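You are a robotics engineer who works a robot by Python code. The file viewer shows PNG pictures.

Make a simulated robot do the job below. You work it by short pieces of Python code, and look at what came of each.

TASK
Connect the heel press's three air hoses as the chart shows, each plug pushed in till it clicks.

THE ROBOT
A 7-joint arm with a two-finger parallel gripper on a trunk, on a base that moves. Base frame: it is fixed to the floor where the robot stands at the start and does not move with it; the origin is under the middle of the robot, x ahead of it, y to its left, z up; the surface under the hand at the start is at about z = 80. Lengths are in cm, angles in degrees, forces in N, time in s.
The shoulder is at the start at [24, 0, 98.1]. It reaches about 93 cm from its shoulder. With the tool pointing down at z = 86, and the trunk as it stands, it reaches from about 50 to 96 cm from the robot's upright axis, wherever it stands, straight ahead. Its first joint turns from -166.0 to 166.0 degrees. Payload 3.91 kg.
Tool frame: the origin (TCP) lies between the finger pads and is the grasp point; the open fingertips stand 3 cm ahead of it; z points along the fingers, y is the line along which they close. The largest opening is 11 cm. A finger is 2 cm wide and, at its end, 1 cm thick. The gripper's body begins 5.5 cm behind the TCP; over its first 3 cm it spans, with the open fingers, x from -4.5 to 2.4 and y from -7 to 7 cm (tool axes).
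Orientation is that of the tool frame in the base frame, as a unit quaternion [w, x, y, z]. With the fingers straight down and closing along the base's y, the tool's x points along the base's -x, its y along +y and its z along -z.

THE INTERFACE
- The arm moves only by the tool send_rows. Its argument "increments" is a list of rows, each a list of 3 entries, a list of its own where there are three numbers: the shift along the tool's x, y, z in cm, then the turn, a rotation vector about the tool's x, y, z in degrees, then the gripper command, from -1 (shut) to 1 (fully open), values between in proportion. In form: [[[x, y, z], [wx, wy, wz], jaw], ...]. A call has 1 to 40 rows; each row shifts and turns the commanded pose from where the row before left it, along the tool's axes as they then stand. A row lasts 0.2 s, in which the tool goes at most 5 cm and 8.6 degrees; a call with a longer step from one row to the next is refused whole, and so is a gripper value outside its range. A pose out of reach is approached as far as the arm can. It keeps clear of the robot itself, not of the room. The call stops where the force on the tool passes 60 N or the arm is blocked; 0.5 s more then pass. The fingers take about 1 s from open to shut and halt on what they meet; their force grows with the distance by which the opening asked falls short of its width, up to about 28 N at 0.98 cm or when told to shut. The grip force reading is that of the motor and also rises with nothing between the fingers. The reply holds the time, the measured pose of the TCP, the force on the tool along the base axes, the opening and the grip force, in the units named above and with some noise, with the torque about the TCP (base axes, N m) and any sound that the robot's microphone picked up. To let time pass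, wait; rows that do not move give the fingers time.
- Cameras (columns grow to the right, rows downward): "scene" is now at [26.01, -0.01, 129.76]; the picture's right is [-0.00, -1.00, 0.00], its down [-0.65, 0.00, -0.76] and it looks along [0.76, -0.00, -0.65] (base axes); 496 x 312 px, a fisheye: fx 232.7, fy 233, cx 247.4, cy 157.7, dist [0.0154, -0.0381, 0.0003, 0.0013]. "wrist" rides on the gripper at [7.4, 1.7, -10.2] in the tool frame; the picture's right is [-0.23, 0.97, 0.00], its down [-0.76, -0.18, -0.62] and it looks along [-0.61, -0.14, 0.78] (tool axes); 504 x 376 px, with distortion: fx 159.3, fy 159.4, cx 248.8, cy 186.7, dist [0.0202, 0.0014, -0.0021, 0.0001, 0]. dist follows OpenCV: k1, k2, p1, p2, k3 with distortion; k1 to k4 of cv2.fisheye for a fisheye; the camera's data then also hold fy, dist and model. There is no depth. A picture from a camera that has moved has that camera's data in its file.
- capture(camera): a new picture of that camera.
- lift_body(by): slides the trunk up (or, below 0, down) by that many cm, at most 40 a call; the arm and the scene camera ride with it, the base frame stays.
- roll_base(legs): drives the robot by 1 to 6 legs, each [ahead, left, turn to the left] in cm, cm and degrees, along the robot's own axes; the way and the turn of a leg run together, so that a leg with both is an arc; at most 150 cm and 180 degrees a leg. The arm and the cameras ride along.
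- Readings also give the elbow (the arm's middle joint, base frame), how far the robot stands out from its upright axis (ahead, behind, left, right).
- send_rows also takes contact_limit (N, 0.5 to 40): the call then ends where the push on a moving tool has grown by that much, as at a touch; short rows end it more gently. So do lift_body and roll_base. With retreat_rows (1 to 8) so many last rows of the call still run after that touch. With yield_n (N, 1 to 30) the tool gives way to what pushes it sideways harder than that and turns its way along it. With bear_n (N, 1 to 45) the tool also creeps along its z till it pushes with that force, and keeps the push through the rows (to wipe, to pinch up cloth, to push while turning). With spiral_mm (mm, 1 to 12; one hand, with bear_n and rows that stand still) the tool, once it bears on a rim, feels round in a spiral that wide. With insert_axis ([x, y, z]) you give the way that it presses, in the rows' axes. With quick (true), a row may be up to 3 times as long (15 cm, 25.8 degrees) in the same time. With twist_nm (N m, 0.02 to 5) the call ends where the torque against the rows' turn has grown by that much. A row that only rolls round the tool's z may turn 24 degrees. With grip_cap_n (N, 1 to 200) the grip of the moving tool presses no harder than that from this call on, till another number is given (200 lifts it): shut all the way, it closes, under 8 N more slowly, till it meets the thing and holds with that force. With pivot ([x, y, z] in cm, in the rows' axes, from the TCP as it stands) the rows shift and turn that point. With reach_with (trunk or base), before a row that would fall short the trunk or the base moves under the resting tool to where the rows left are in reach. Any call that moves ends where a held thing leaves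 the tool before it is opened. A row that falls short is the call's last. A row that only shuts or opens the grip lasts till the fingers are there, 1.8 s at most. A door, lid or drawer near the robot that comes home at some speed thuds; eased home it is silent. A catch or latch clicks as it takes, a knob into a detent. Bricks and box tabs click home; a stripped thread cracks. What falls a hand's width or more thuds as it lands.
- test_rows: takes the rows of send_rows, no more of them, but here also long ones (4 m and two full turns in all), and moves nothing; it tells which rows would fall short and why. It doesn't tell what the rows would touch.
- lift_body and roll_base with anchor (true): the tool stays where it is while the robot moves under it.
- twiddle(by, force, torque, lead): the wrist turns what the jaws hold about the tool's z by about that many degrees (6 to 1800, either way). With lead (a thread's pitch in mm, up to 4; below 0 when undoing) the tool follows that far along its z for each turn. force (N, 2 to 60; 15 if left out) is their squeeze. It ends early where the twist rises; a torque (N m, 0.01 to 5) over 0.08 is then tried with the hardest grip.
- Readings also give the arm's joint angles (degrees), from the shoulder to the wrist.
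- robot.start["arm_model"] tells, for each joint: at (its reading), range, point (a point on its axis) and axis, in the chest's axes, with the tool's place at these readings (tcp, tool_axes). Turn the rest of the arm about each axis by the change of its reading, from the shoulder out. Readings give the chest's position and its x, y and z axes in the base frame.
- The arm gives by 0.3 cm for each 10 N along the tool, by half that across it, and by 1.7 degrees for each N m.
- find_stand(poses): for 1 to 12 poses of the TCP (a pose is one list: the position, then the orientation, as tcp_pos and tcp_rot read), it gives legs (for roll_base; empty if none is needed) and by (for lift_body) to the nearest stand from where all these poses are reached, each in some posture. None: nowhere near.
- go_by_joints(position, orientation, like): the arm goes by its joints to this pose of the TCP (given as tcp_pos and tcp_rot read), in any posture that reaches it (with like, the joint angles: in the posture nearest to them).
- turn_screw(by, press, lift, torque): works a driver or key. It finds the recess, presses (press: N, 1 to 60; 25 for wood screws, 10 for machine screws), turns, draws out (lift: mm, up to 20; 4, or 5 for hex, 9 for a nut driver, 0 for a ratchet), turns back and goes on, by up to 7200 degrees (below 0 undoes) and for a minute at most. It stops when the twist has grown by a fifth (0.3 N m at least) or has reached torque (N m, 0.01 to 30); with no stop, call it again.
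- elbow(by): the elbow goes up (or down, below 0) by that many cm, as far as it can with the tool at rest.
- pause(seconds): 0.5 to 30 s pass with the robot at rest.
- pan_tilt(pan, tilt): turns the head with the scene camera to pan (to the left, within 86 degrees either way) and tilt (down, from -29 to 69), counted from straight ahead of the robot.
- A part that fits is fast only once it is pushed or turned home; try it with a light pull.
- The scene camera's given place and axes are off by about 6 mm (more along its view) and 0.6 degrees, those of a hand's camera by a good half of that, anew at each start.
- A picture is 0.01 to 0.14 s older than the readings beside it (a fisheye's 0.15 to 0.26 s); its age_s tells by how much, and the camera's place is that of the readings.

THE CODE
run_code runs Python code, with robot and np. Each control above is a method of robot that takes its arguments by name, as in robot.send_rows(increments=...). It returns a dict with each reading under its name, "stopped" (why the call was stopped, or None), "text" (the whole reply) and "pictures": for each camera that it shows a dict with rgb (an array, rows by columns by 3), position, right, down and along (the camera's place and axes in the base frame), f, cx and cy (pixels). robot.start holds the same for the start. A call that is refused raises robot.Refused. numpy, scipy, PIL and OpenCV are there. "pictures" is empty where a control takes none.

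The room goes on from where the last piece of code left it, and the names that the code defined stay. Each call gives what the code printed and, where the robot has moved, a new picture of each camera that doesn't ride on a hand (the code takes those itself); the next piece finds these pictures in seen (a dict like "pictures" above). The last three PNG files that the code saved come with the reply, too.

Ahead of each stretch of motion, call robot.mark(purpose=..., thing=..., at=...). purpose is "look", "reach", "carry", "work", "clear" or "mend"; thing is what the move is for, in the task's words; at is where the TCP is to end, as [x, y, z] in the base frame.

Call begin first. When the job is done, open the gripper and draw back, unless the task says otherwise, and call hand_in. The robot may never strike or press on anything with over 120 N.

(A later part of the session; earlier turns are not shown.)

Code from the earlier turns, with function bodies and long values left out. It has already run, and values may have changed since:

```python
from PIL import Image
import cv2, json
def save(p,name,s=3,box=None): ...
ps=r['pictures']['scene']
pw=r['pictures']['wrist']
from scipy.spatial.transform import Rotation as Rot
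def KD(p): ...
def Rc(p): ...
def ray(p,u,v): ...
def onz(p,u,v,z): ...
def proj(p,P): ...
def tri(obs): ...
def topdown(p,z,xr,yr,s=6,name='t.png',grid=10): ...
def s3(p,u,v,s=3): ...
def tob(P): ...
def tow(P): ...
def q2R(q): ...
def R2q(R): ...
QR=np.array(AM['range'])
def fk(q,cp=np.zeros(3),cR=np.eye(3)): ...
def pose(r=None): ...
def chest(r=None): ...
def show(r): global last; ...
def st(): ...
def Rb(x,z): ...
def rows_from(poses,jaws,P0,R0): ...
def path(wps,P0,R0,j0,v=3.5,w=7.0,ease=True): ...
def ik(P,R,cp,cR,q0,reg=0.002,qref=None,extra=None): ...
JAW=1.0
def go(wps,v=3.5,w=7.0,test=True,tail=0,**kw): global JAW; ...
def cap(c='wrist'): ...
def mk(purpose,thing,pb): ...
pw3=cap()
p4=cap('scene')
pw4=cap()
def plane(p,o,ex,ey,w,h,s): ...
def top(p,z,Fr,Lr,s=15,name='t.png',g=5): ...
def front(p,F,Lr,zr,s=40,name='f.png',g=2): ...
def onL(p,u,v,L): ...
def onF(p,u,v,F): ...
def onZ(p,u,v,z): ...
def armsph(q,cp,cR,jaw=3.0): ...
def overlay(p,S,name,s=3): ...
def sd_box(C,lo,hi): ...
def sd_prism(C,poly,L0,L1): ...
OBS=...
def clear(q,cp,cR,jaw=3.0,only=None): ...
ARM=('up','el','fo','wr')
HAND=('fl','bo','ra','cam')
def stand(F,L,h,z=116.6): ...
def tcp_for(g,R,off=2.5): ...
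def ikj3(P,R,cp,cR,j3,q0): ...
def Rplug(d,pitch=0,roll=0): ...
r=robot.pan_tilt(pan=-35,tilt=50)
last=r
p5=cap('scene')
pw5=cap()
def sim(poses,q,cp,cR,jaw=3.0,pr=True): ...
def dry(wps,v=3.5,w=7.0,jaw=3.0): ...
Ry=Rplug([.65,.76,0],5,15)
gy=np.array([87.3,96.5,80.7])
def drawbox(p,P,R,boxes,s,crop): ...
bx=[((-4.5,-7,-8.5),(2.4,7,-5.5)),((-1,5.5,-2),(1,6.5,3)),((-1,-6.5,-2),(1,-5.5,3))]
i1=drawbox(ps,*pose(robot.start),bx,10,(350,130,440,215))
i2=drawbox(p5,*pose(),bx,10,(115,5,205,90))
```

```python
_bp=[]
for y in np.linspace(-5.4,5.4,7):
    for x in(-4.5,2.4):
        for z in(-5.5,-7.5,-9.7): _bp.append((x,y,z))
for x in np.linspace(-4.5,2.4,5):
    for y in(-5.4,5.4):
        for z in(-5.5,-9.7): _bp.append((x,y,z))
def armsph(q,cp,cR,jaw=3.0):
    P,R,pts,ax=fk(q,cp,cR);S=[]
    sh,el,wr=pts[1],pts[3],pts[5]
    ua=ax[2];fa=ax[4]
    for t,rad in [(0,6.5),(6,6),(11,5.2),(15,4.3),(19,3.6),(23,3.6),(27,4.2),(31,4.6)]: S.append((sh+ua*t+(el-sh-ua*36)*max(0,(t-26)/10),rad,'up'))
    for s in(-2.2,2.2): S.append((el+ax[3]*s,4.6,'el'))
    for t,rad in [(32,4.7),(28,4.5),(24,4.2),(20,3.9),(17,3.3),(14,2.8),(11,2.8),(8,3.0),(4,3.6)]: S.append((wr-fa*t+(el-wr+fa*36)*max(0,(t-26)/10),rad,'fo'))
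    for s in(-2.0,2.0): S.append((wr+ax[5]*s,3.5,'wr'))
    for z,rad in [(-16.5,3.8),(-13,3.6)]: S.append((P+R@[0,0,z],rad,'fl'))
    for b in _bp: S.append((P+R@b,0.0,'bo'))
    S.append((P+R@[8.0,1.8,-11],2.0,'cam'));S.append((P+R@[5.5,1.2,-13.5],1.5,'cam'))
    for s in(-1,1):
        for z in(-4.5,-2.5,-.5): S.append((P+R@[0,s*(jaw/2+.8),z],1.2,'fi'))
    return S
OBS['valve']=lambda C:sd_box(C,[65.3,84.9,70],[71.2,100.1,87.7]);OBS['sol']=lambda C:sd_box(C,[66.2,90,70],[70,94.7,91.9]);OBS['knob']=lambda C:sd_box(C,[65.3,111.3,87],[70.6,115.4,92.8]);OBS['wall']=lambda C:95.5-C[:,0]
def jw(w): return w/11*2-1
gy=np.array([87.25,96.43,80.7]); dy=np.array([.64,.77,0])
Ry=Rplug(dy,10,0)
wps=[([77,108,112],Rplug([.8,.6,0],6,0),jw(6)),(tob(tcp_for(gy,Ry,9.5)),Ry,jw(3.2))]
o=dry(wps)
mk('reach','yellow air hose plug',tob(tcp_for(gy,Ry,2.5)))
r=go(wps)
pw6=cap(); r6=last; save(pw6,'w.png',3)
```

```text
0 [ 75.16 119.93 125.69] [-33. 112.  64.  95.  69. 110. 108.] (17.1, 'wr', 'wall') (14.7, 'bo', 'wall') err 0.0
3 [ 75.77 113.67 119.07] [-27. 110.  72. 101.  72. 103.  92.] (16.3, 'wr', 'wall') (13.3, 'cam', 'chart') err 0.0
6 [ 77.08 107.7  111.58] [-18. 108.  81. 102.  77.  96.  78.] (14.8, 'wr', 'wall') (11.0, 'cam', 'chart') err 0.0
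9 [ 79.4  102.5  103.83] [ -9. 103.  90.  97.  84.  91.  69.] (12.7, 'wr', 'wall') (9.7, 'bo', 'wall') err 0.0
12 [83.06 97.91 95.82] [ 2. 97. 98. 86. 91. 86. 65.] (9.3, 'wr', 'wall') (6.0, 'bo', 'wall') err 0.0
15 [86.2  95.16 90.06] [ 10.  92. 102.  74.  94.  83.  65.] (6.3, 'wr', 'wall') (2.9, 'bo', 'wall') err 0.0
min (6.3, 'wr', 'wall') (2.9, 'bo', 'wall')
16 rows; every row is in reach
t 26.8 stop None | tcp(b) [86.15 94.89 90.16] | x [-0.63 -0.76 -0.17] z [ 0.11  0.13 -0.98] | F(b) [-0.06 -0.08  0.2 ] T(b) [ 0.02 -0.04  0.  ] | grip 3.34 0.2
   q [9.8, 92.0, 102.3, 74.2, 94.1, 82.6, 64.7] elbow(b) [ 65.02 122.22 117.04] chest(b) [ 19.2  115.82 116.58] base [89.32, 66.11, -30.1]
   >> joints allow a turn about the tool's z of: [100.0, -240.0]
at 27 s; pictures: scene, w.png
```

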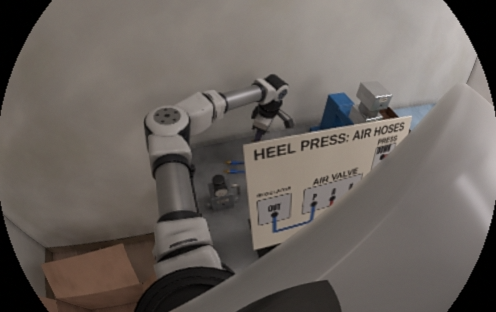

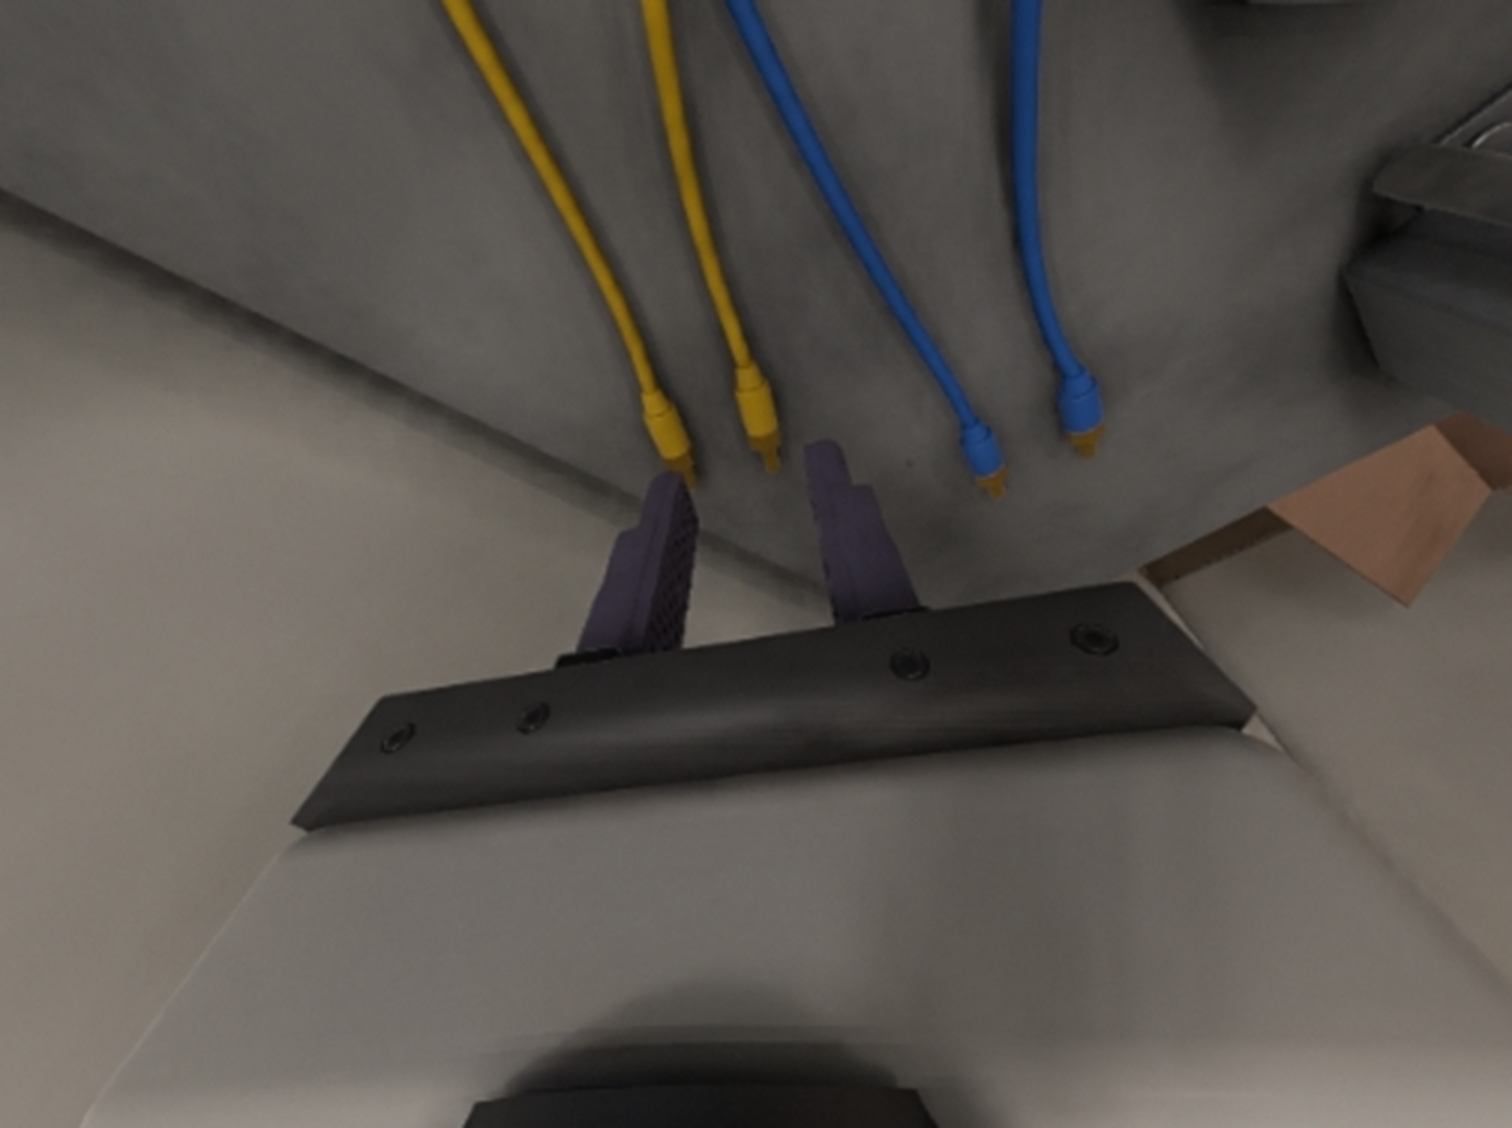

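```python
ims=[top(p,80.65,(76,96),(90,114),30,None,2) for p in (pw4,pw5,pw6)]
Image.fromarray(np.vstack([np.hstack(ims[:2]),np.hstack([ims[2],ims[2]*0])])).save('a.png')
def intool(p,r):
    P,R=pose(r);q=dict(p);q['position']=R.T@(p['position']-P)
    for k in('right','down','along'): q[k]=R.T@p[k]
    return q
T6=intool(pw6,r6);print({k:np.round(T6[k],4).tolist() for k in('position','right','down','along')})
def toolplane(p,u,v,ax,val):
    d=ray(p,u,v);o=p['position'];return o+d*(val-o[ax])/d[ax]
for uv,y in [((567,494),-5.49),((594,541),-5.49),((934,419),5.49),((932,474),5.49)]:
    print(uv,toolplane(*s3(T6,*uv),1,y),toolplane(*s3(T6,*uv),2,3.0))
save(pw6,'b.png',12,(200,110,300,200))
save(pw5,'c.png',9,(165,125,335,200))
```

```text
{'position': [7.432, 1.9652, -10.1711], 'right': [-0.2277, 0.9737, 0.0009], 'down': [-0.7592, -0.1769, -0.6264], 'along': [-0.6099, -0.1434, 0.7795]}
(567, 494) [ 1.   -5.49  3.15] [ 1.07 -5.41  3.  ]
(594, 541) [-0.98 -5.49  3.23] [-0.83 -5.36  3.  ]
(934, 419) [1.6  5.49 1.69] [0.95 5.88 3.  ]
(932, 474) [-0.07  5.49  1.8 ] [-0.83  5.84  3.  ]
at 27 s; pictures: a.png, b.png, c.png
```

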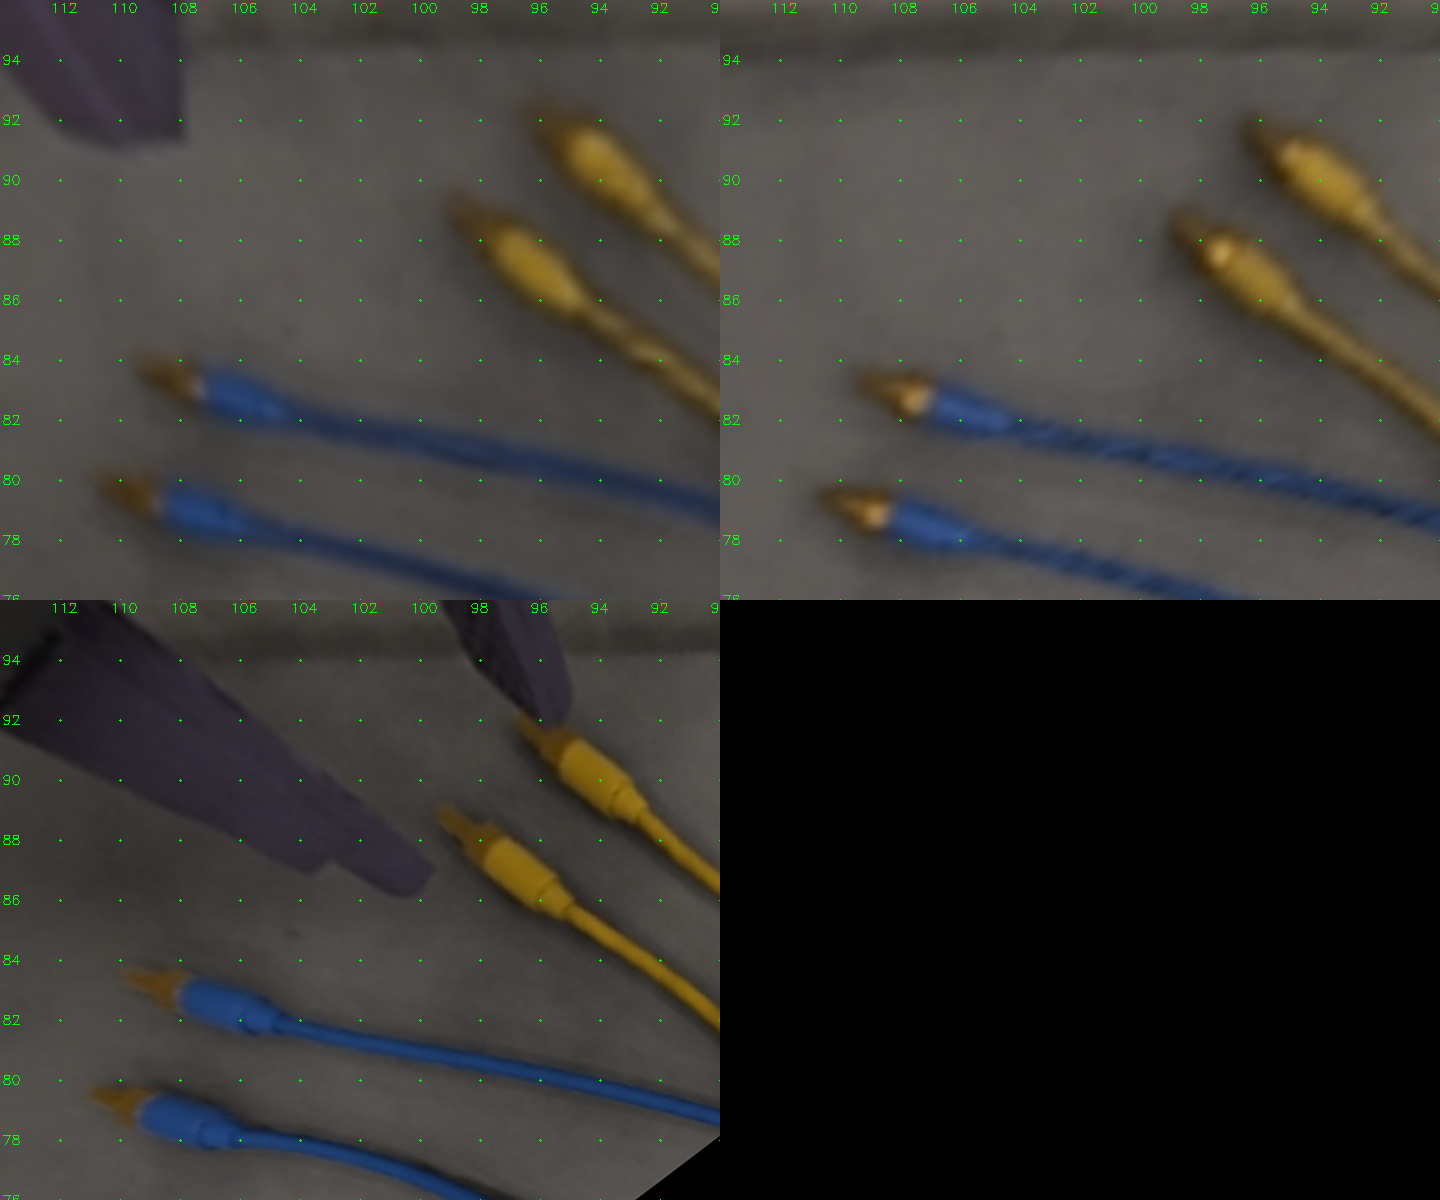

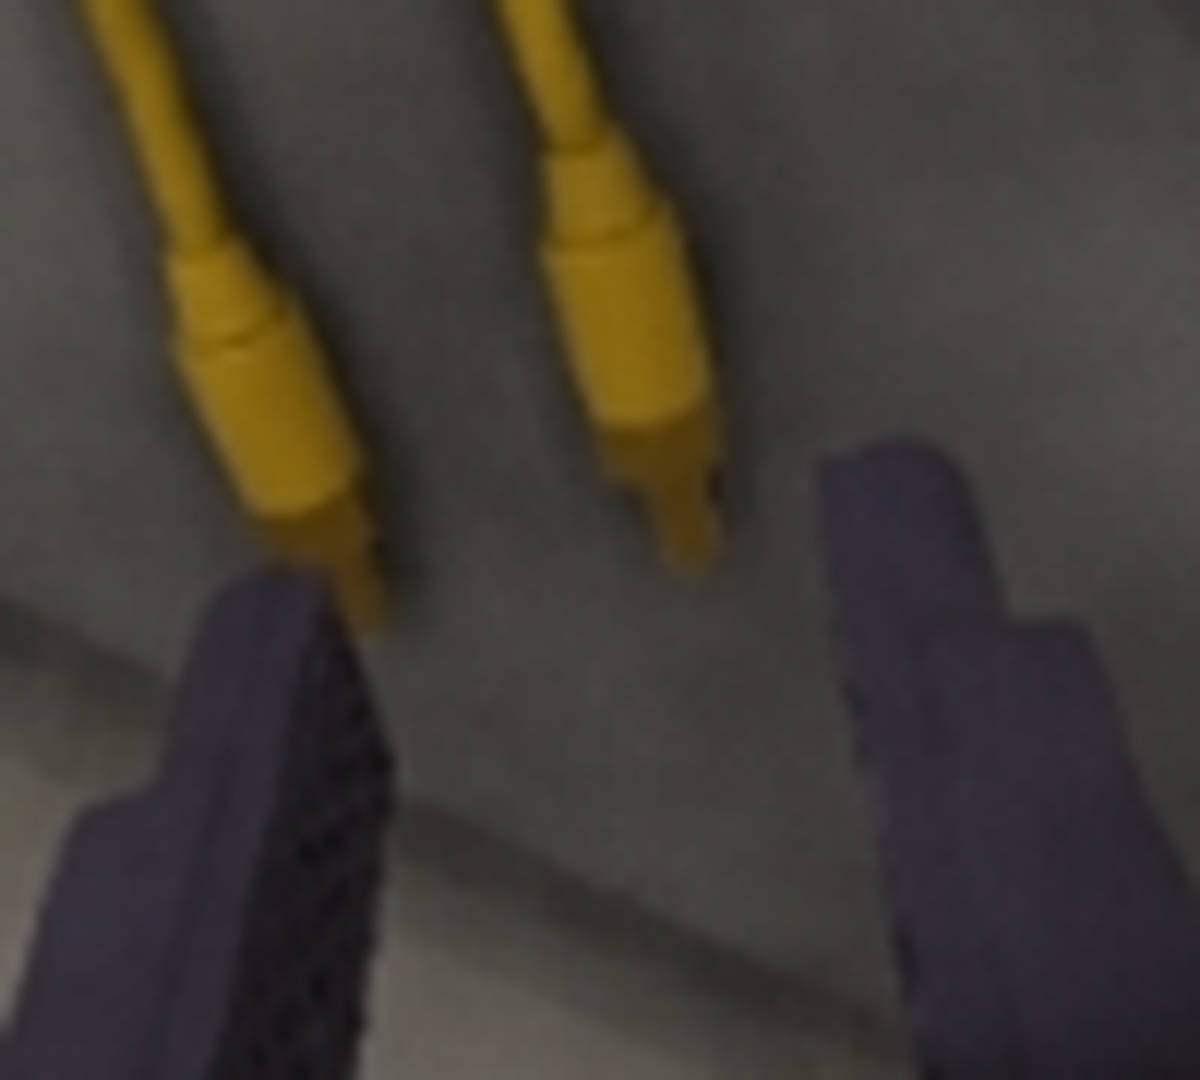

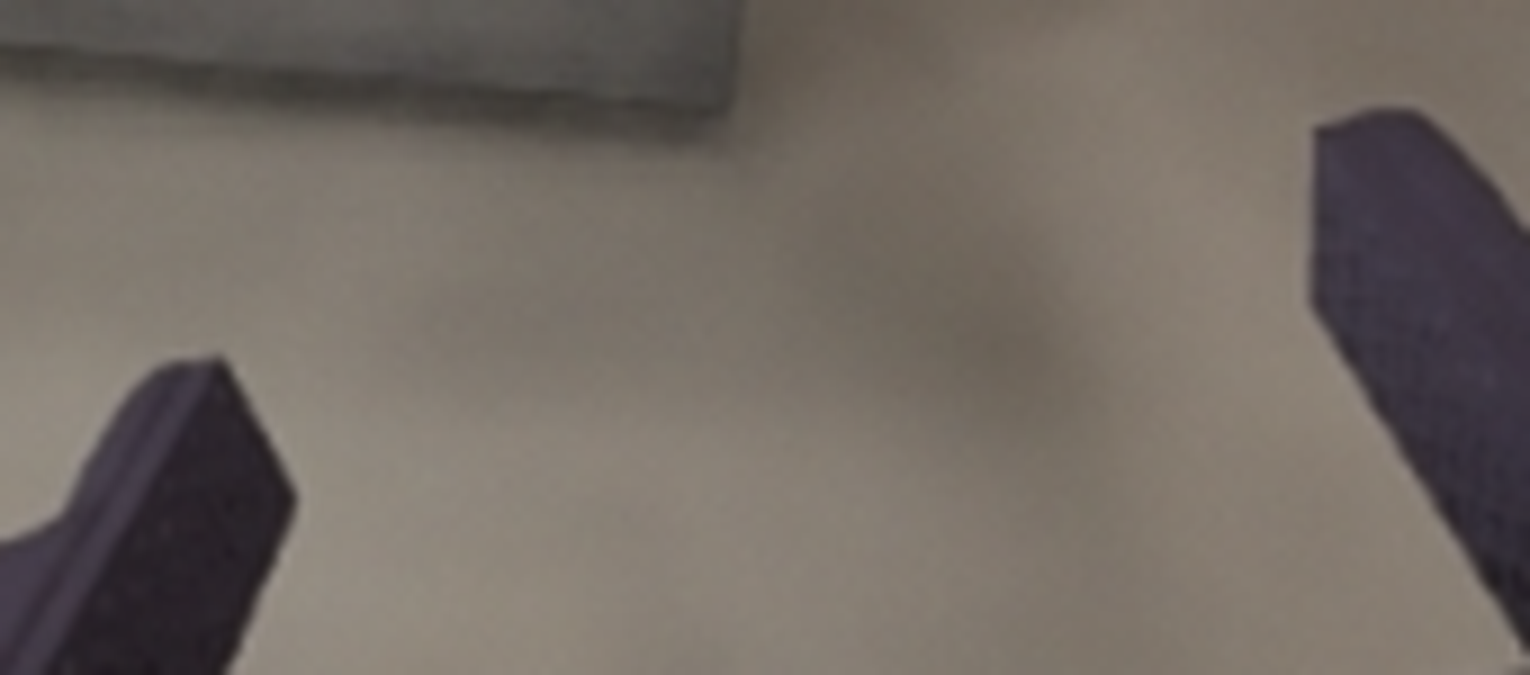

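```python
for i in range(3):
    c=robot.capture(camera='wrist');p=c['pictures']['wrist'];print(c['text'],c['taken'],tob(p['position']),p['along'])
print(tob(pw6['position']), r6['tcp_pos'], r6['tcp_rot'])
r=robot.pause(seconds=0.5);show(r);print(r['tcp_pos'],r['tcp_rot'])
p=cap();T=intool(p,r);print({k:np.round(T[k],4).tolist() for k in('position','right','down','along')})
print(tob(fk(r['joint angles'],*chest())[0]))
T=intool(pw,robot.start);print({k:np.round(T[k],4).tolist() for k in('position','right','down','along')})
```

```text
taken  [78.83 89.16 98.88] [ 0.74 -0.14 -0.66]
taken  [78.83 89.16 98.88] [ 0.74 -0.14 -0.66]
taken  [78.83 89.16 98.88] [ 0.74 -0.14 -0.66]
[78.83 89.16 98.88] [128.04, -5.67, 90.16] [0.087, -0.002, 0.996, -0.002]
t 27.3 stop None | tcp(b) [86.07 95.04 90.12] | x [-0.63 -0.76 -0.17] z [ 0.11  0.13 -0.98] | F(b) [-0.26 -0.31  0.5 ] T(b) [ 0.01 -0.01  0.02] | grip 3.22 0.0
   q [9.7, 92.0, 102.3, 74.4, 94.1, 82.6, 64.6] elbow(b) [ 64.7  122.33 117.18] chest(b) [ 19.2  115.82 116.58] base [89.32, 66.11, -30.1]
   >> mean force: [0.24, -0.45, 0.03]
[128.1, -5.51, 90.12] [0.087, -0.002, 0.996, -0.002]
{'position': [7.4086, 1.8949, -10.2479], 'right': [-0.2286, 0.9735, 0.001], 'down': [-0.7599, -0.1779, -0.6253], 'along': [-0.6085, -0.1437, 0.7803]}
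[86.   94.9  90.17]
{'position': [7.42, 1.78, -10.01], 'right': [-0.2271, 0.9739, -0.0011], 'down': [-0.7619, -0.1783, -0.6227], 'along': [-0.6066, -0.1407, 0.7825]}
at 27 s; pictures: scene
```

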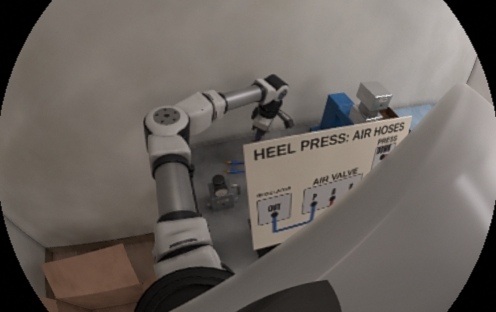

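```python
from scipy.optimize import minimize
CR=np.array([[-0.2278,0.9737,0.0003],[-0.7603,-0.1777,-0.6248],[-0.6083,-0.1426,0.7808]]).T
u_,_,v_=np.linalg.svd(CR);CR=u_@v_
CP=np.array([7.42,1.8,-10.17])      # given camera place in the tool frame
DP=np.array([-0.2,-0.1,0.28]); DR=np.zeros(3)   # correction, tool axes
def toolof(p):
    u,_,v=np.linalg.svd(Rc(p));R=(u@v)@CR.T;return np.array(p['position'])-R@CP,R
def fix(p):
    if p.get('fixed') or p['model']=='fisheye': return p
    P,R=toolof(p);q=dict(p);q['position']=P+R@(CP+DP);M=R@Rot.from_rotvec(DR).as_matrix()@CR
    q['right'],q['down'],q['along']=M.T;q['fixed']=True;return q
def toolcam(p):
    q=dict(p);q['position']=CP+DP;M=Rot.from_rotvec(DR).as_matrix()@CR;q['right'],q['down'],q['along']=M.T;q['fixed']=True;return q
def pose(r=None):
    if r is not None: return np.array(r['tcp_pos'],float),q2R(r['tcp_rot'])
    return toolof(cap())
DIM=dict(ls=1.45,rs=.28,lh=.8,rh=.6,lg=2.1,rg=.7,lb=.8,rb=.48)
def plugparts(tip,d,D=None):
    D=D or DIM;s=0;out=[]
    for l,r in[('ls','rs'),('lh','rh'),('lg','rg'),('lb','rb')]:
        out.append((tip-d*s,tip-d*(s+D[l]),D[r]));s+=D[l]
    out.append((tip-d*s,tip-d*(s+.8),.3));return out
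def hull(p,a_,b_,rad):
    d=(b_-a_)/np.linalg.norm(b_-a_);u=np.cross(d,[0.01,0.02,1]);u/=np.linalg.norm(u);v=np.cross(d,u);th=np.linspace(0,6.283,24,endpoint=False)
    c=rad*(np.outer(np.cos(th),u)+np.outer(np.sin(th),v));return cv2.convexHull(proj(p,np.vstack([a_+c,b_+c])).astype(np.float32))[:,0]
def drawplug(p,tip,d,name='a.png',s=14,m=22,D=None):
    H=[hull(p,*x) for x in plugparts(tip,d,D)];c=np.vstack(H);x0,y0=np.maximum(c.min(0)-m,0).astype(int);x1,y1=(c.max(0)+m).astype(int)
    im=np.array(Image.fromarray(p['rgb']).crop((x0,y0,x1,y1)).resize(((x1-x0)*s,(y1-y0)*s),Image.BICUBIC))
    im=np.clip((im/255.)**.75*255,0,255).astype(np.uint8)
    for h in H: cv2.polylines(im,[((h+.5-[x0,y0])*s).astype(np.int32)],True,(255,0,255),1)
    if name: Image.fromarray(im).save(name)
    return im
def chroma(p):
    f=p['rgb'].astype(float);return np.sqrt(((f-f.mean(2,keepdims=True))**2).sum(2))/(f.mean(2)+25)
def fitplug(p,tip0,ang0,z=80.7,dims=False):
    p=fix(p);ch=chroma(p)
    def geo(x): return tow([x[0],x[1],z]),tow([np.cos(np.radians(x[2])),np.sin(np.radians(x[2])),0])
    x0=np.array([tip0[0],tip0[1],ang0],float);t,d=geo(x0)
    reg=hull(p,t+d*.9,t-d*5.0,1.35);o=(reg.min(0)-3).astype(int);sz=(reg.max(0)-o+4).astype(int);S=6
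    def mask(Hs):
        m=np.zeros((sz[1]*S,sz[0]*S),np.uint8)
        for h in Hs: cv2.fillConvexPoly(m,np.round(((h-o+.5)*S-.5)*16).astype(np.int32),255,cv2.LINE_AA,4)
        return cv2.GaussianBlur(cv2.resize(m.astype(np.float32)/255,tuple(sz),interpolation=cv2.INTER_AREA),(0,0),.8)
    W=mask([reg])>.5;I=p['rgb'][o[1]:o[1]+sz[1],o[0]:o[0]+sz[0]].astype(float);I=(I-I.mean(2,keepdims=True))[W]
    def cost(x):
        D=dict(DIM)
        if dims: D.update(zip(('ls','rs','rh','lg','rg'),x[3:]))
        H=[hull(p,*y) for y in plugparts(*geo(x),D)];mc=mask(H[2:]);mb=np.clip(mask(H)-mc,0,1)
        A=np.c_[mc[W],mb[W],np.ones(W.sum())];c=np.linalg.lstsq(A,I,rcond=None)[0];return ((A@c-I)**2).mean()
    st_=[.2,.2,3]
    if dims: x0=np.r_[x0,[DIM[k] for k in('ls','rs','rh','lg','rg')]];st_+=[.15,.05,.05,.15,.05]
    s=minimize(cost,x0,method='Nelder-Mead',options=dict(initial_simplex=np.vstack([x0,x0+np.diag(st_)]),xatol=.01,fatol=.001,maxfev=900))
    return s.x,s.fun,geo(s.x)
ims=[]
for t0,an in [((88.9,99.2),52),((83.5,109.5),78),((79.6,110.8),76)]:
    x,c,g=fitplug(pw6,t0,an,dims=True);print(x,c)
x,c,g=fitplug(pw6,(88.9,99.2),52);print(x,c);drawplug(fix(pw6),*g)
for p in(pw4,pw5):
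    print([fitplug(p,t0,an)[0] for t0,an in [((88.9,99.0),52),((83.5,109.3),78),((79.6,110.6),76)]])
```

```text
[88.92 99.12 52.41  1.44  0.33  0.68  1.74  0.66] 5.492812919660039
[ 83.51 109.14  72.8    1.24   0.39   0.65   1.87   0.64] 5.080357810293316
[ 79.69 110.68  74.99   1.49   0.3    0.7    1.86   0.66] 9.571298332545743
[89.06 99.28 52.19] 10.411840116782908
[array([89.27, 98.75, 51.37]), array([ 83.84, 109.  ,  71.73]), array([ 79.99, 110.32,  72.89])]
[array([89.11, 99.14, 51.21]), array([ 83.44, 109.15,  72.46]), array([ 79.62, 110.46,  73.32])]
at 27 s; pictures: a.png
```

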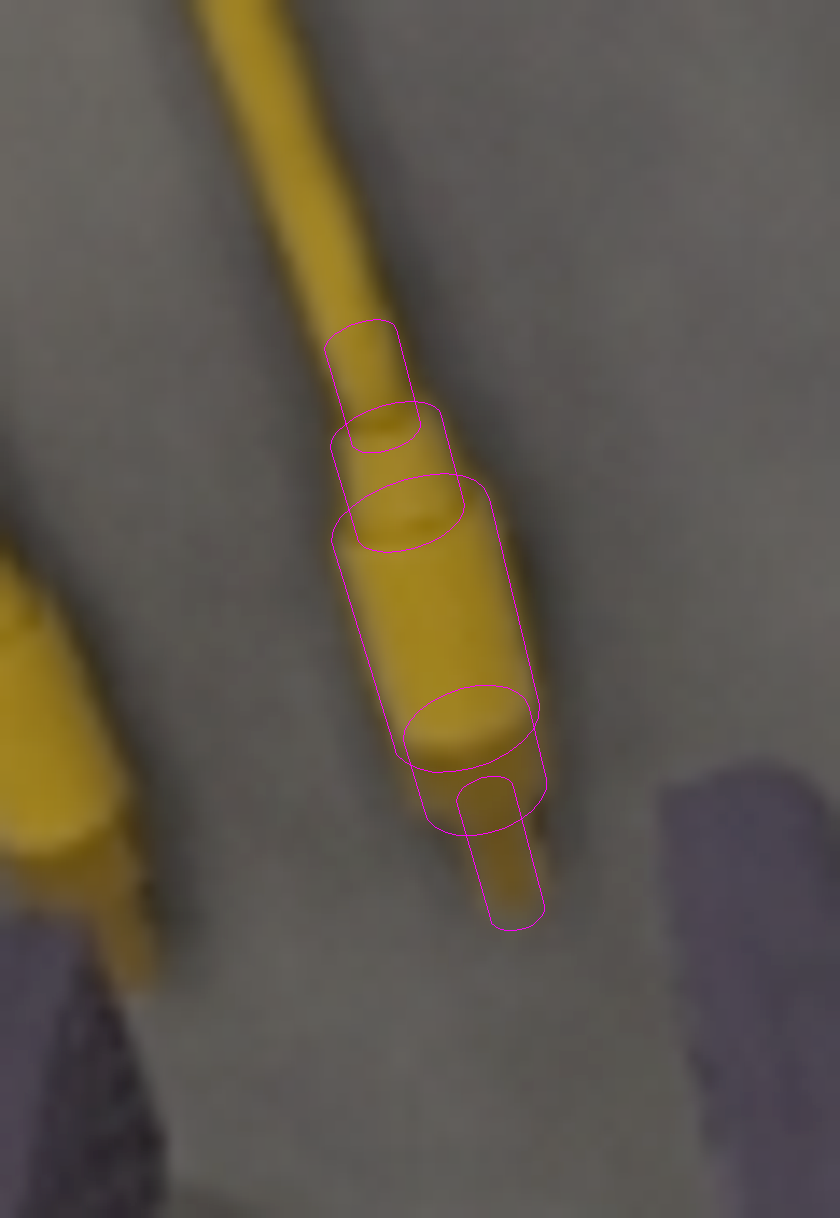

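```python
DIM=dict(ls=1.4,rs=.31,lh=.8,rh=.67,lg=2.0,rg=.66,lb=.75,rb=.46)
x,c,g=fitplug(pw6,(88.9,99.1),52,z=80.67);print(x)
dy=tob(g[1]);gy=tob(g[0])-3.3*dy
Ry=Rplug(dy,10,0);Pg=tob(tcp_for(gy,Ry,2.6))
def line(dvec,n,jaw=None,**kw):
    "straight shift (bench axes) in n equal rows"
    global JAW
    P,R=pose();JAW=JAW if jaw is None else jaw
    r=robot.send_rows(increments=[[[float(v) for v in R.T@tow(dvec)/n],[0,0,0],JAW]]*n,**kw);show(r);return r
def where():
    P,R=pose();print('   cam-derived tcp',tob(P),'x',np.round(tob(R[:,0]),3).tolist(),'z',np.round(tob(R[:,2]),3).tolist());return tob(P),R
r=go([(Pg+[0,0,.45],Ry,jw(2.8))],v=2.0)
where();print(Pg)
pw7=cap();r=line([0,0,-1.0],14,contact_limit=3.0);where()
pw8=cap();drawplug(fix(pw8),*g,s=10,m=30)
```

```text
[88.97 99.18 52.52]
t 28.8 stop None | tcp(b) [86.9  96.2  83.63] | x [-0.61 -0.78 -0.17] z [ 0.1   0.14 -0.99] | F(b) [ 0.   -0.78  0.  ] T(b) [0.01 0.02 0.01] | grip 2.91 0.1
   q [10.8, 86.8, 105.8, 69.5, 96.8, 78.3, 65.3] elbow(b) [ 64.88 121.58 113.62] chest(b) [ 19.2  115.82 116.58] base [89.32, 66.11, -30.1]
   >> joints allow a turn about the tool's z of: [100.0, -240.0]
   cam-derived tcp [86.88 96.1  83.78] x [-0.607, -0.776, -0.17] z [0.101, 0.137, -0.985]
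[86.68 96.21 83.23]
t 31.6 stop stopped in row 11: the force on the tool changed by as much as was asked; the commanded pose now lies on the row's line, as far along as the tool got | tcp(b) [86.96 96.25 83.09] | x [-0.61 -0.78 -0.17] z [ 0.1   0.14 -0.99] | F(b) [ 0.07 -0.7   0.3 ] T(b) [ 0.02 -0.02 -0.03] | grip 2.91 0.0
   q [10.8, 86.3, 106.0, 69.2, 97.0, 77.8, 65.4] elbow(b) [ 64.81 121.6  113.7 ] chest(b) [ 19.2  115.82 116.58] base [89.32, 66.11, -30.1]
   >> joints allow a turn about the tool's z of: [100.0, -240.0]
   >> stopped in row 11: the force on the tool changed by as much as was asked; the commanded pose now lies on the row's line, as far along as the tool got
   cam-derived tcp [86.84 96.29 83.15] x [-0.607, -0.776, -0.171] z [0.101, 0.137, -0.985]
at 32 s; pictures: scene, a.png
```

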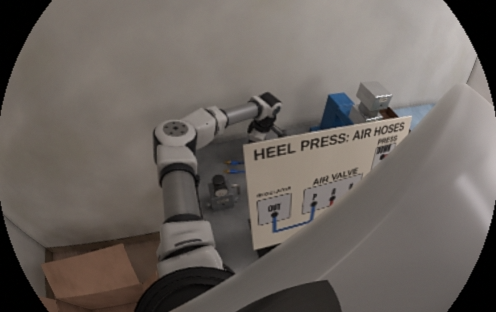

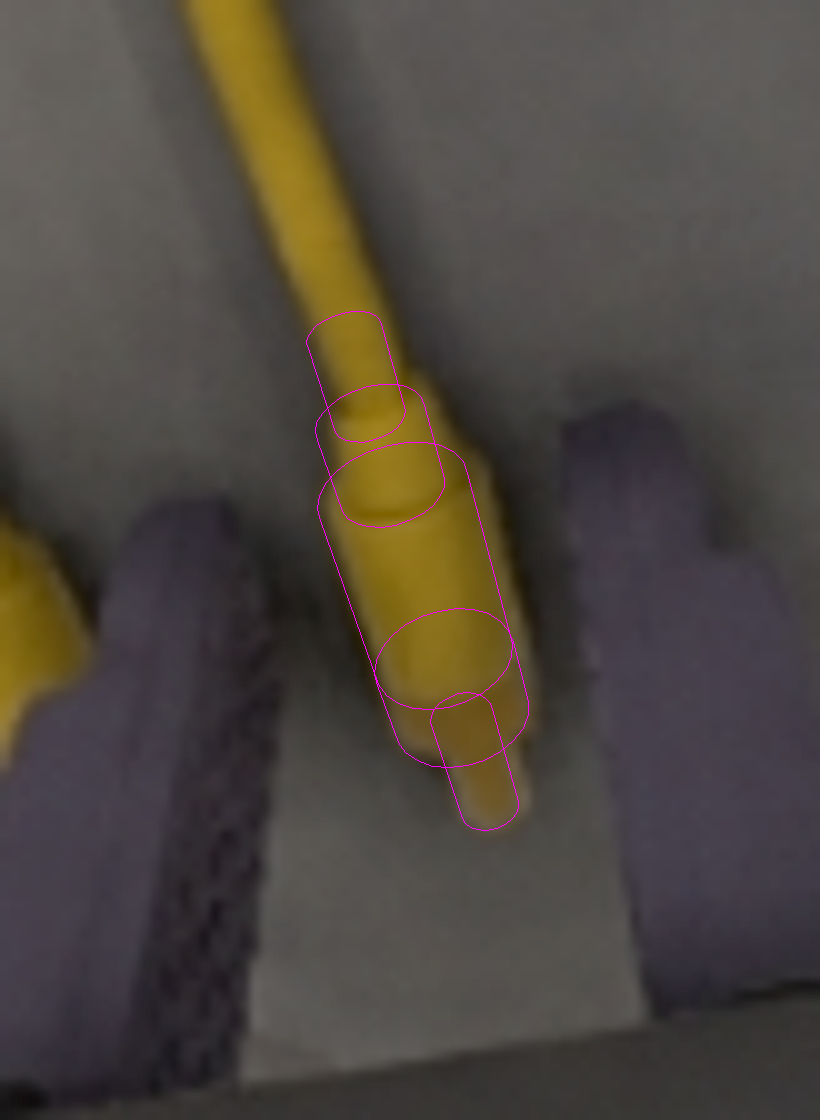

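```python
x,c,g=fitplug(pw8,x[:2],x[2],z=80.67);print(x,c)
P,R=pose();print('tip in tool',R.T@(g[0]-P),R.T@g[1])
mk('reach','yellow air hose plug',tob(P))
r=robot.send_rows(increments=[[[0,0,-.06],[0,0,0],jw(2.0)],[[0,0,0],[0,0,0],-1]]);JAW=-1;show(r)
pw9=cap();P,R=pose();where()
x,c,g=fitplug(pw9,x[:2],x[2],z=80.67);print(x,c)
TIP=R.T@(g[0]-P);AX=R.T@g[1];print('tip in tool',TIP,AX)
drawplug(fix(pw9),*g,s=10,m=30)
```

```text
[88.93 99.21 52.03] 10.58488329703158
tip in tool [-3.11  0.14  3.05] [-0.99 -0.    0.17]
t 32.5 stop None | tcp(b) [86.96 96.13 83.07] | x [-0.6  -0.78 -0.17] z [ 0.1   0.14 -0.99] | F(b) [0.38 0.46 0.4 ] T(b) [ 0.02 -0.02  0.02] | grip 1.36 28.1
   q [11.0, 86.3, 106.0, 69.1, 97.0, 77.9, 65.0] elbow(b) [ 64.45 121.5  113.19] chest(b) [ 19.2  115.82 116.58] base [89.32, 66.11, -30.1]
   >> joints allow a turn about the tool's z of: [100.0, -240.0]
   cam-derived tcp [86.89 96.11 83.2 ] x [-0.602, -0.78, -0.171] z [0.102, 0.137, -0.985]
[89.14 98.78 49.95] 20.279069158662633
tip in tool [-3.   -0.16  3.09] [-0.98 -0.04  0.17]
at 33 s; pictures: scene, a.png
```

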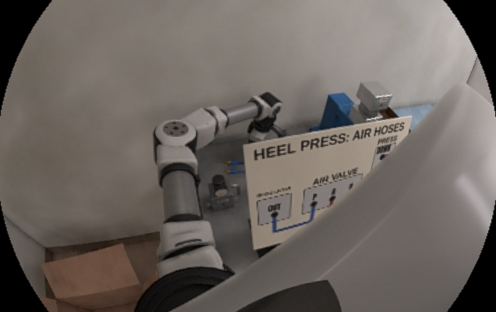

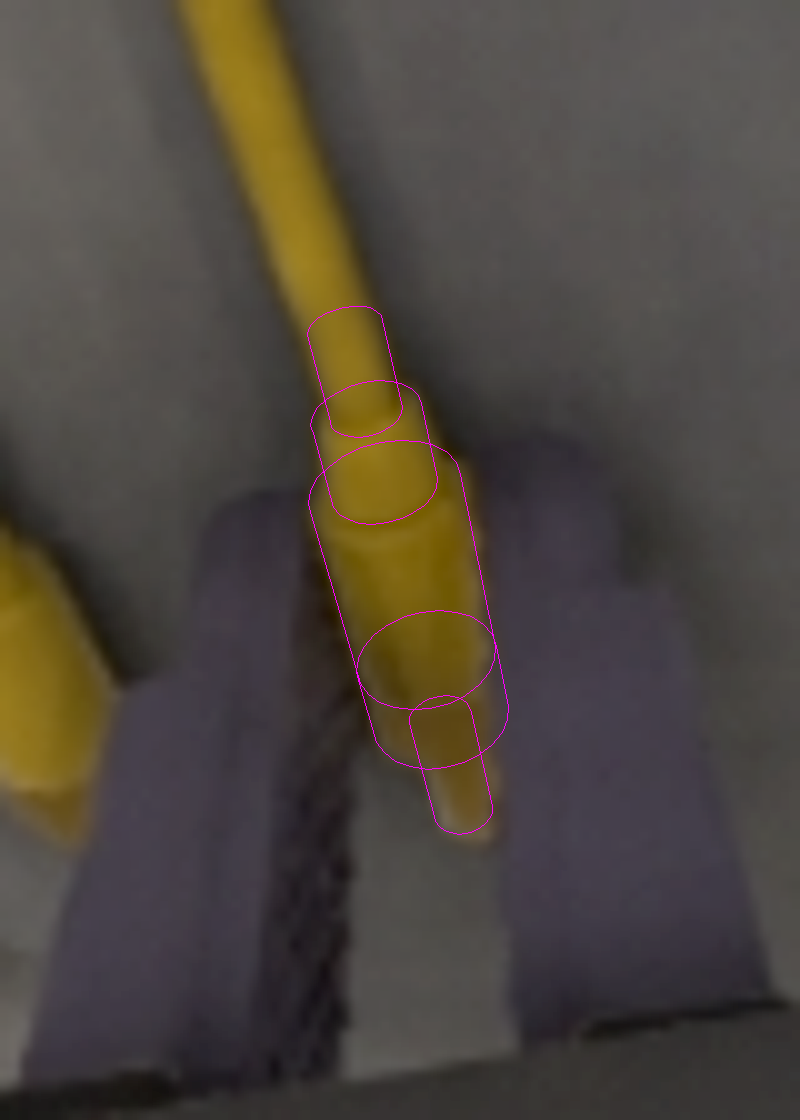

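```python
TIP=np.array([-3.15,0,3.08]);AX=np.array([-.985,0,.171]);AX/=np.linalg.norm(AX)
def hold(tip,yaw=0,up=0,roll=0):
    "TCP (bench) and R that put the held plug's tip at tip, pointing yaw left of +F and up degrees upward; roll>0 leans the hand left"
    y,u=np.radians([yaw,up]);d=np.array([np.cos(y)*np.cos(u),np.sin(y)*np.cos(u),np.sin(u)])
    pitch=np.degrees(np.arctan2(AX[2],-AX[0]));R=Rplug(d,pitch,roll)
    return tob(tow(tip)-R@TIP),R
def W(tip,yaw=0,up=0,roll=0,jaw=None): return (*hold(tip,yaw,up,roll),jaw)
wps=[W([87,96.5,86],45,-3),W([76,82,91],15,-8),W([65,80.5,86.5],0,-8),W([64.3,84,84.5],0,-5),W([64.6,88,83.4]),W([66.7,88,83.4])]
o=dry(wps,v=2.0,jaw=1.4)
```

```text
0 [86.68 95.94 83.9 ] [ 11.  87. 106.  70.  97.  78.  66.] (5.6, 'wr', 'wall') (2.4, 'bo', 'wall') err 0.0
3 [84.66 94.15 88.53] [  9.  90. 102.  76.  93.  81.  69.] (7.3, 'wr', 'wall') (4.3, 'bo', 'wall') err 0.0
6 [81.62 90.15 91.13] [ 11.  92. 100.  79.  91.  82.  73.] (9.1, 'up', 'chart') (7.5, 'bo', 'wall') err 0.0
9 [77.86 84.8  93.06] [16. 93. 98. 80. 89. 84. 77.] (6.5, 'up', 'chart') (7.4, 'bo', 'sol') err 0.0
12 [73.6  81.33 93.96] [19. 93. 97. 83. 88. 84. 81.] (5.0, 'up', 'chart') (8.5, 'bo', 'sol') err 0.0
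15 [67.9  80.76 92.88] [19. 93. 97. 93. 90. 83. 79.] (5.3, 'up', 'chart') (5.9, 'cam', 'supR') err 0.0
18 [62.33 80.51 90.09] [ 20.  91. 100. 101.  93.  81.  78.] (2.6, 'wr', 'chart') (1.8, 'cam', 'chart') err 0.0
21 [60.9  84.3  87.17] [ 15.  91. 104. 110.  99.  78.  74.] (1.1, 'wr', 'chart') (1.0, 'cam', 'chart') err 0.0
24 [62.14 88.   85.9 ] [ 10.  92. 107. 115. 106.  76.  72.] (1.3, 'wr', 'chart') (0.6, 'bo', 'sol') err 0.0
25 [63.07 88.   85.9 ] [ 10.  92. 107. 114. 105.  76.  73.] (2.2, 'wr', 'chart') (0.2, 'bo', 'sol') err 0.0
min (0.3, 'wr', 'chart') (0.2, 'bo', 'sol')
26 rows; every row is in reach
at 33 s; pictures: scene
```

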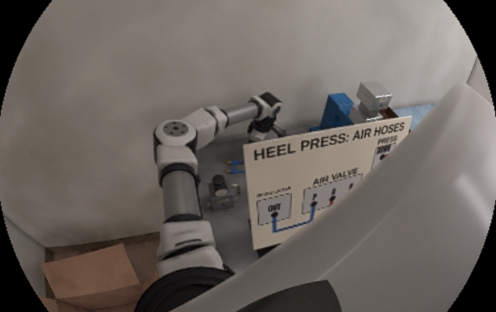

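```python
mk('carry','yellow air hose plug to valve port B',hold([64.6,88,83.4])[0])
r=go([W([87,96.5,86],45,-3),W([78,84,91],18,-8),W([71,80.5,90],3,-8)],v=2.5)
pw10=cap();save(pw10,'w.png',3);where();print(clear(last['joint angles'],*chest(),1.4,ARM))
```

```text
t 35.8 stop None | tcp(b) [67.7 80.4 93. ] | x [-1.   -0.05 -0.04] z [ 0.04  0.01 -1.  ] | F(b) [ 1.   -0.05  0.1 ] T(b) [ 0.02 -0.01 -0.04] | grip 1.36 28.0
   q [19.7, 93.1, 97.5, 92.6, 89.2, 82.8, 85.1] elbow(b) [ 64.52 115.75 118.19] chest(b) [ 19.21 115.83 116.58] base [89.32, 66.11, -30.1]
   >> joints allow a turn about the tool's z of: [80.0, -270.0]
   cam-derived tcp [67.67 80.21 93.06] x [-0.998, -0.047, -0.035] z [0.034, 0.008, -0.999]
(4.8, 'up', 'chart')
at 36 s; pictures: scene, w.png
```

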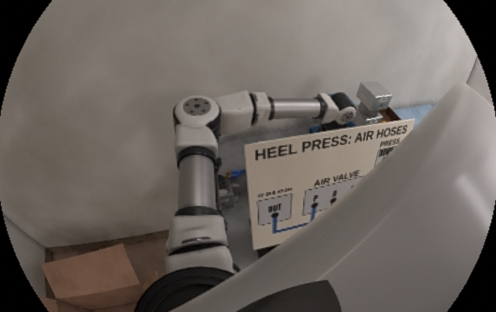

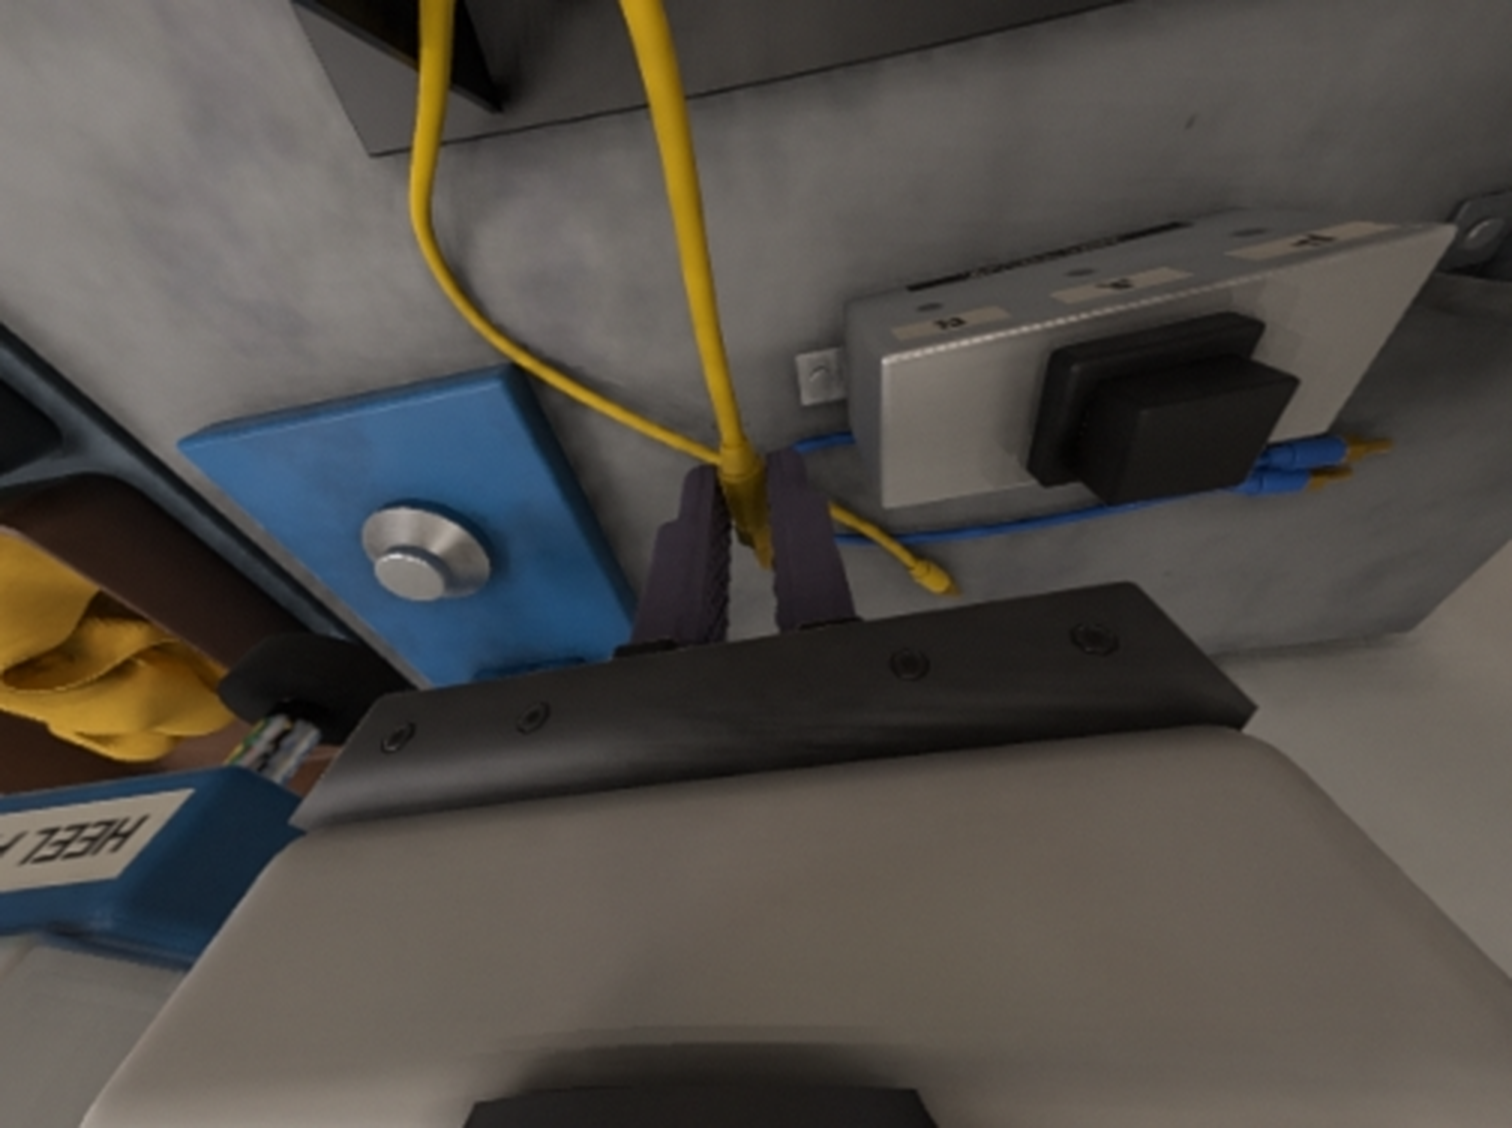

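```python
f1=front(fix(pw10),65.3,(83,102),(78,90),60,None,1)
for k,o in dict(vFR=[s3(fix(pw4),694,243),s3(fix(pw10),882,360)],vFL=[s3(fix(pw4),867,186),s3(fix(pw10),1455,226)],vBR=[s3(fix(pw4),712,314),s3(fix(pw5),222,78),s3(fix(pw10),884,506)],solFL=[s3(fix(pw4),811,238),s3(fix(pw10),1299,379)],bp=[s3(fix(pw4),503,190),s3(fix(pw10),369,156)],sup=[s3(fix(pw4),551,168),s3(fix(pw10),497,113)]).items():
    X,e=tri(o); print(k,tob(X),e)
wps=[W([66.5,80.8,87.5],0,-9),W([64.4,82,85.3],0,-9)]
o=dry(wps,v=1.6,jaw=1.4)
r=go(wps,v=1.6)
pw11=cap();save(pw11,'w.png',3);where()
f2=front(fix(pw11),65.3,(83,102),(78,90),60,None,1);Image.fromarray(np.vstack([f1,f2])).save('f.png')
```

```text
vFR [65.77 84.98 87.14] [array([-0. ,  0.2]), array([ 0.2, -0.5])]
vFL [65.41 99.65 87.16] [array([-0. ,  0.1]), array([ 0.2, -0.2])]
vBR [71.24 85.01 87.33] [array([ 0.1, -0.5]), array([-0.1,  0.9]), array([ 0. , -0.3])]
solFL [67.08 94.47 90.52] [array([-0. ,  0.2]), array([ 0.5, -0.6])]
bp [58.74 70.07 83.13] [array([ 0.1, -2. ]), array([0.1, 5.4])]
sup [58.56 75.71 86.61] [array([ 0.4, -0.5]), array([-1.4,  1.5])]
0 [67.21 80.22 92.87] [20. 93. 98. 93. 89. 83. 85.] (4.8, 'up', 'chart') (5.5, 'cam', 'chart') err 0.0
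3 [63.99 80.64 91.05] [19. 92. 99. 98. 91. 81. 82.] (4.0, 'wr', 'chart') (3.2, 'cam', 'chart') err 0.0
6 [61.47 81.78 88.68] [ 18.  90. 101. 103.  93.  79.  78.] (2.5, 'wr', 'chart') (1.6, 'cam', 'chart') err 0.0
7 [61.2  82.   88.33] [ 18.  90. 101. 104.  94.  79.  78.] (2.4, 'wr', 'chart') (1.5, 'cam', 'chart') err 0.0
min (2.4, 'wr', 'chart') (1.5, 'cam', 'chart')
8 rows; every row is in reach
t 37.8 stop None | tcp(b) [61.36 82.08 88.2 ] | x [-1.   -0.   -0.01] z [ 0.01 -0.   -1.  ] | F(b) [ 0.22  0.73 -0.4 ] T(b) [ 0.02 -0.01  0.01] | grip 1.36 27.6
   q [17.5, 90.0, 101.7, 103.9, 93.6, 78.7, 77.9] elbow(b) [ 64.76 117.42 115.8 ] chest(b) [ 19.2  115.82 116.58] base [89.32, 66.11, -30.1]
   >> joints allow a turn about the tool's z of: [90.0, -250.0]
   cam-derived tcp [61.21 82.04 88.12] x [-1.0, -0.004, -0.01] z [0.01, -0.002, -1.0]
at 38 s; pictures: scene, w.png, f.png
```

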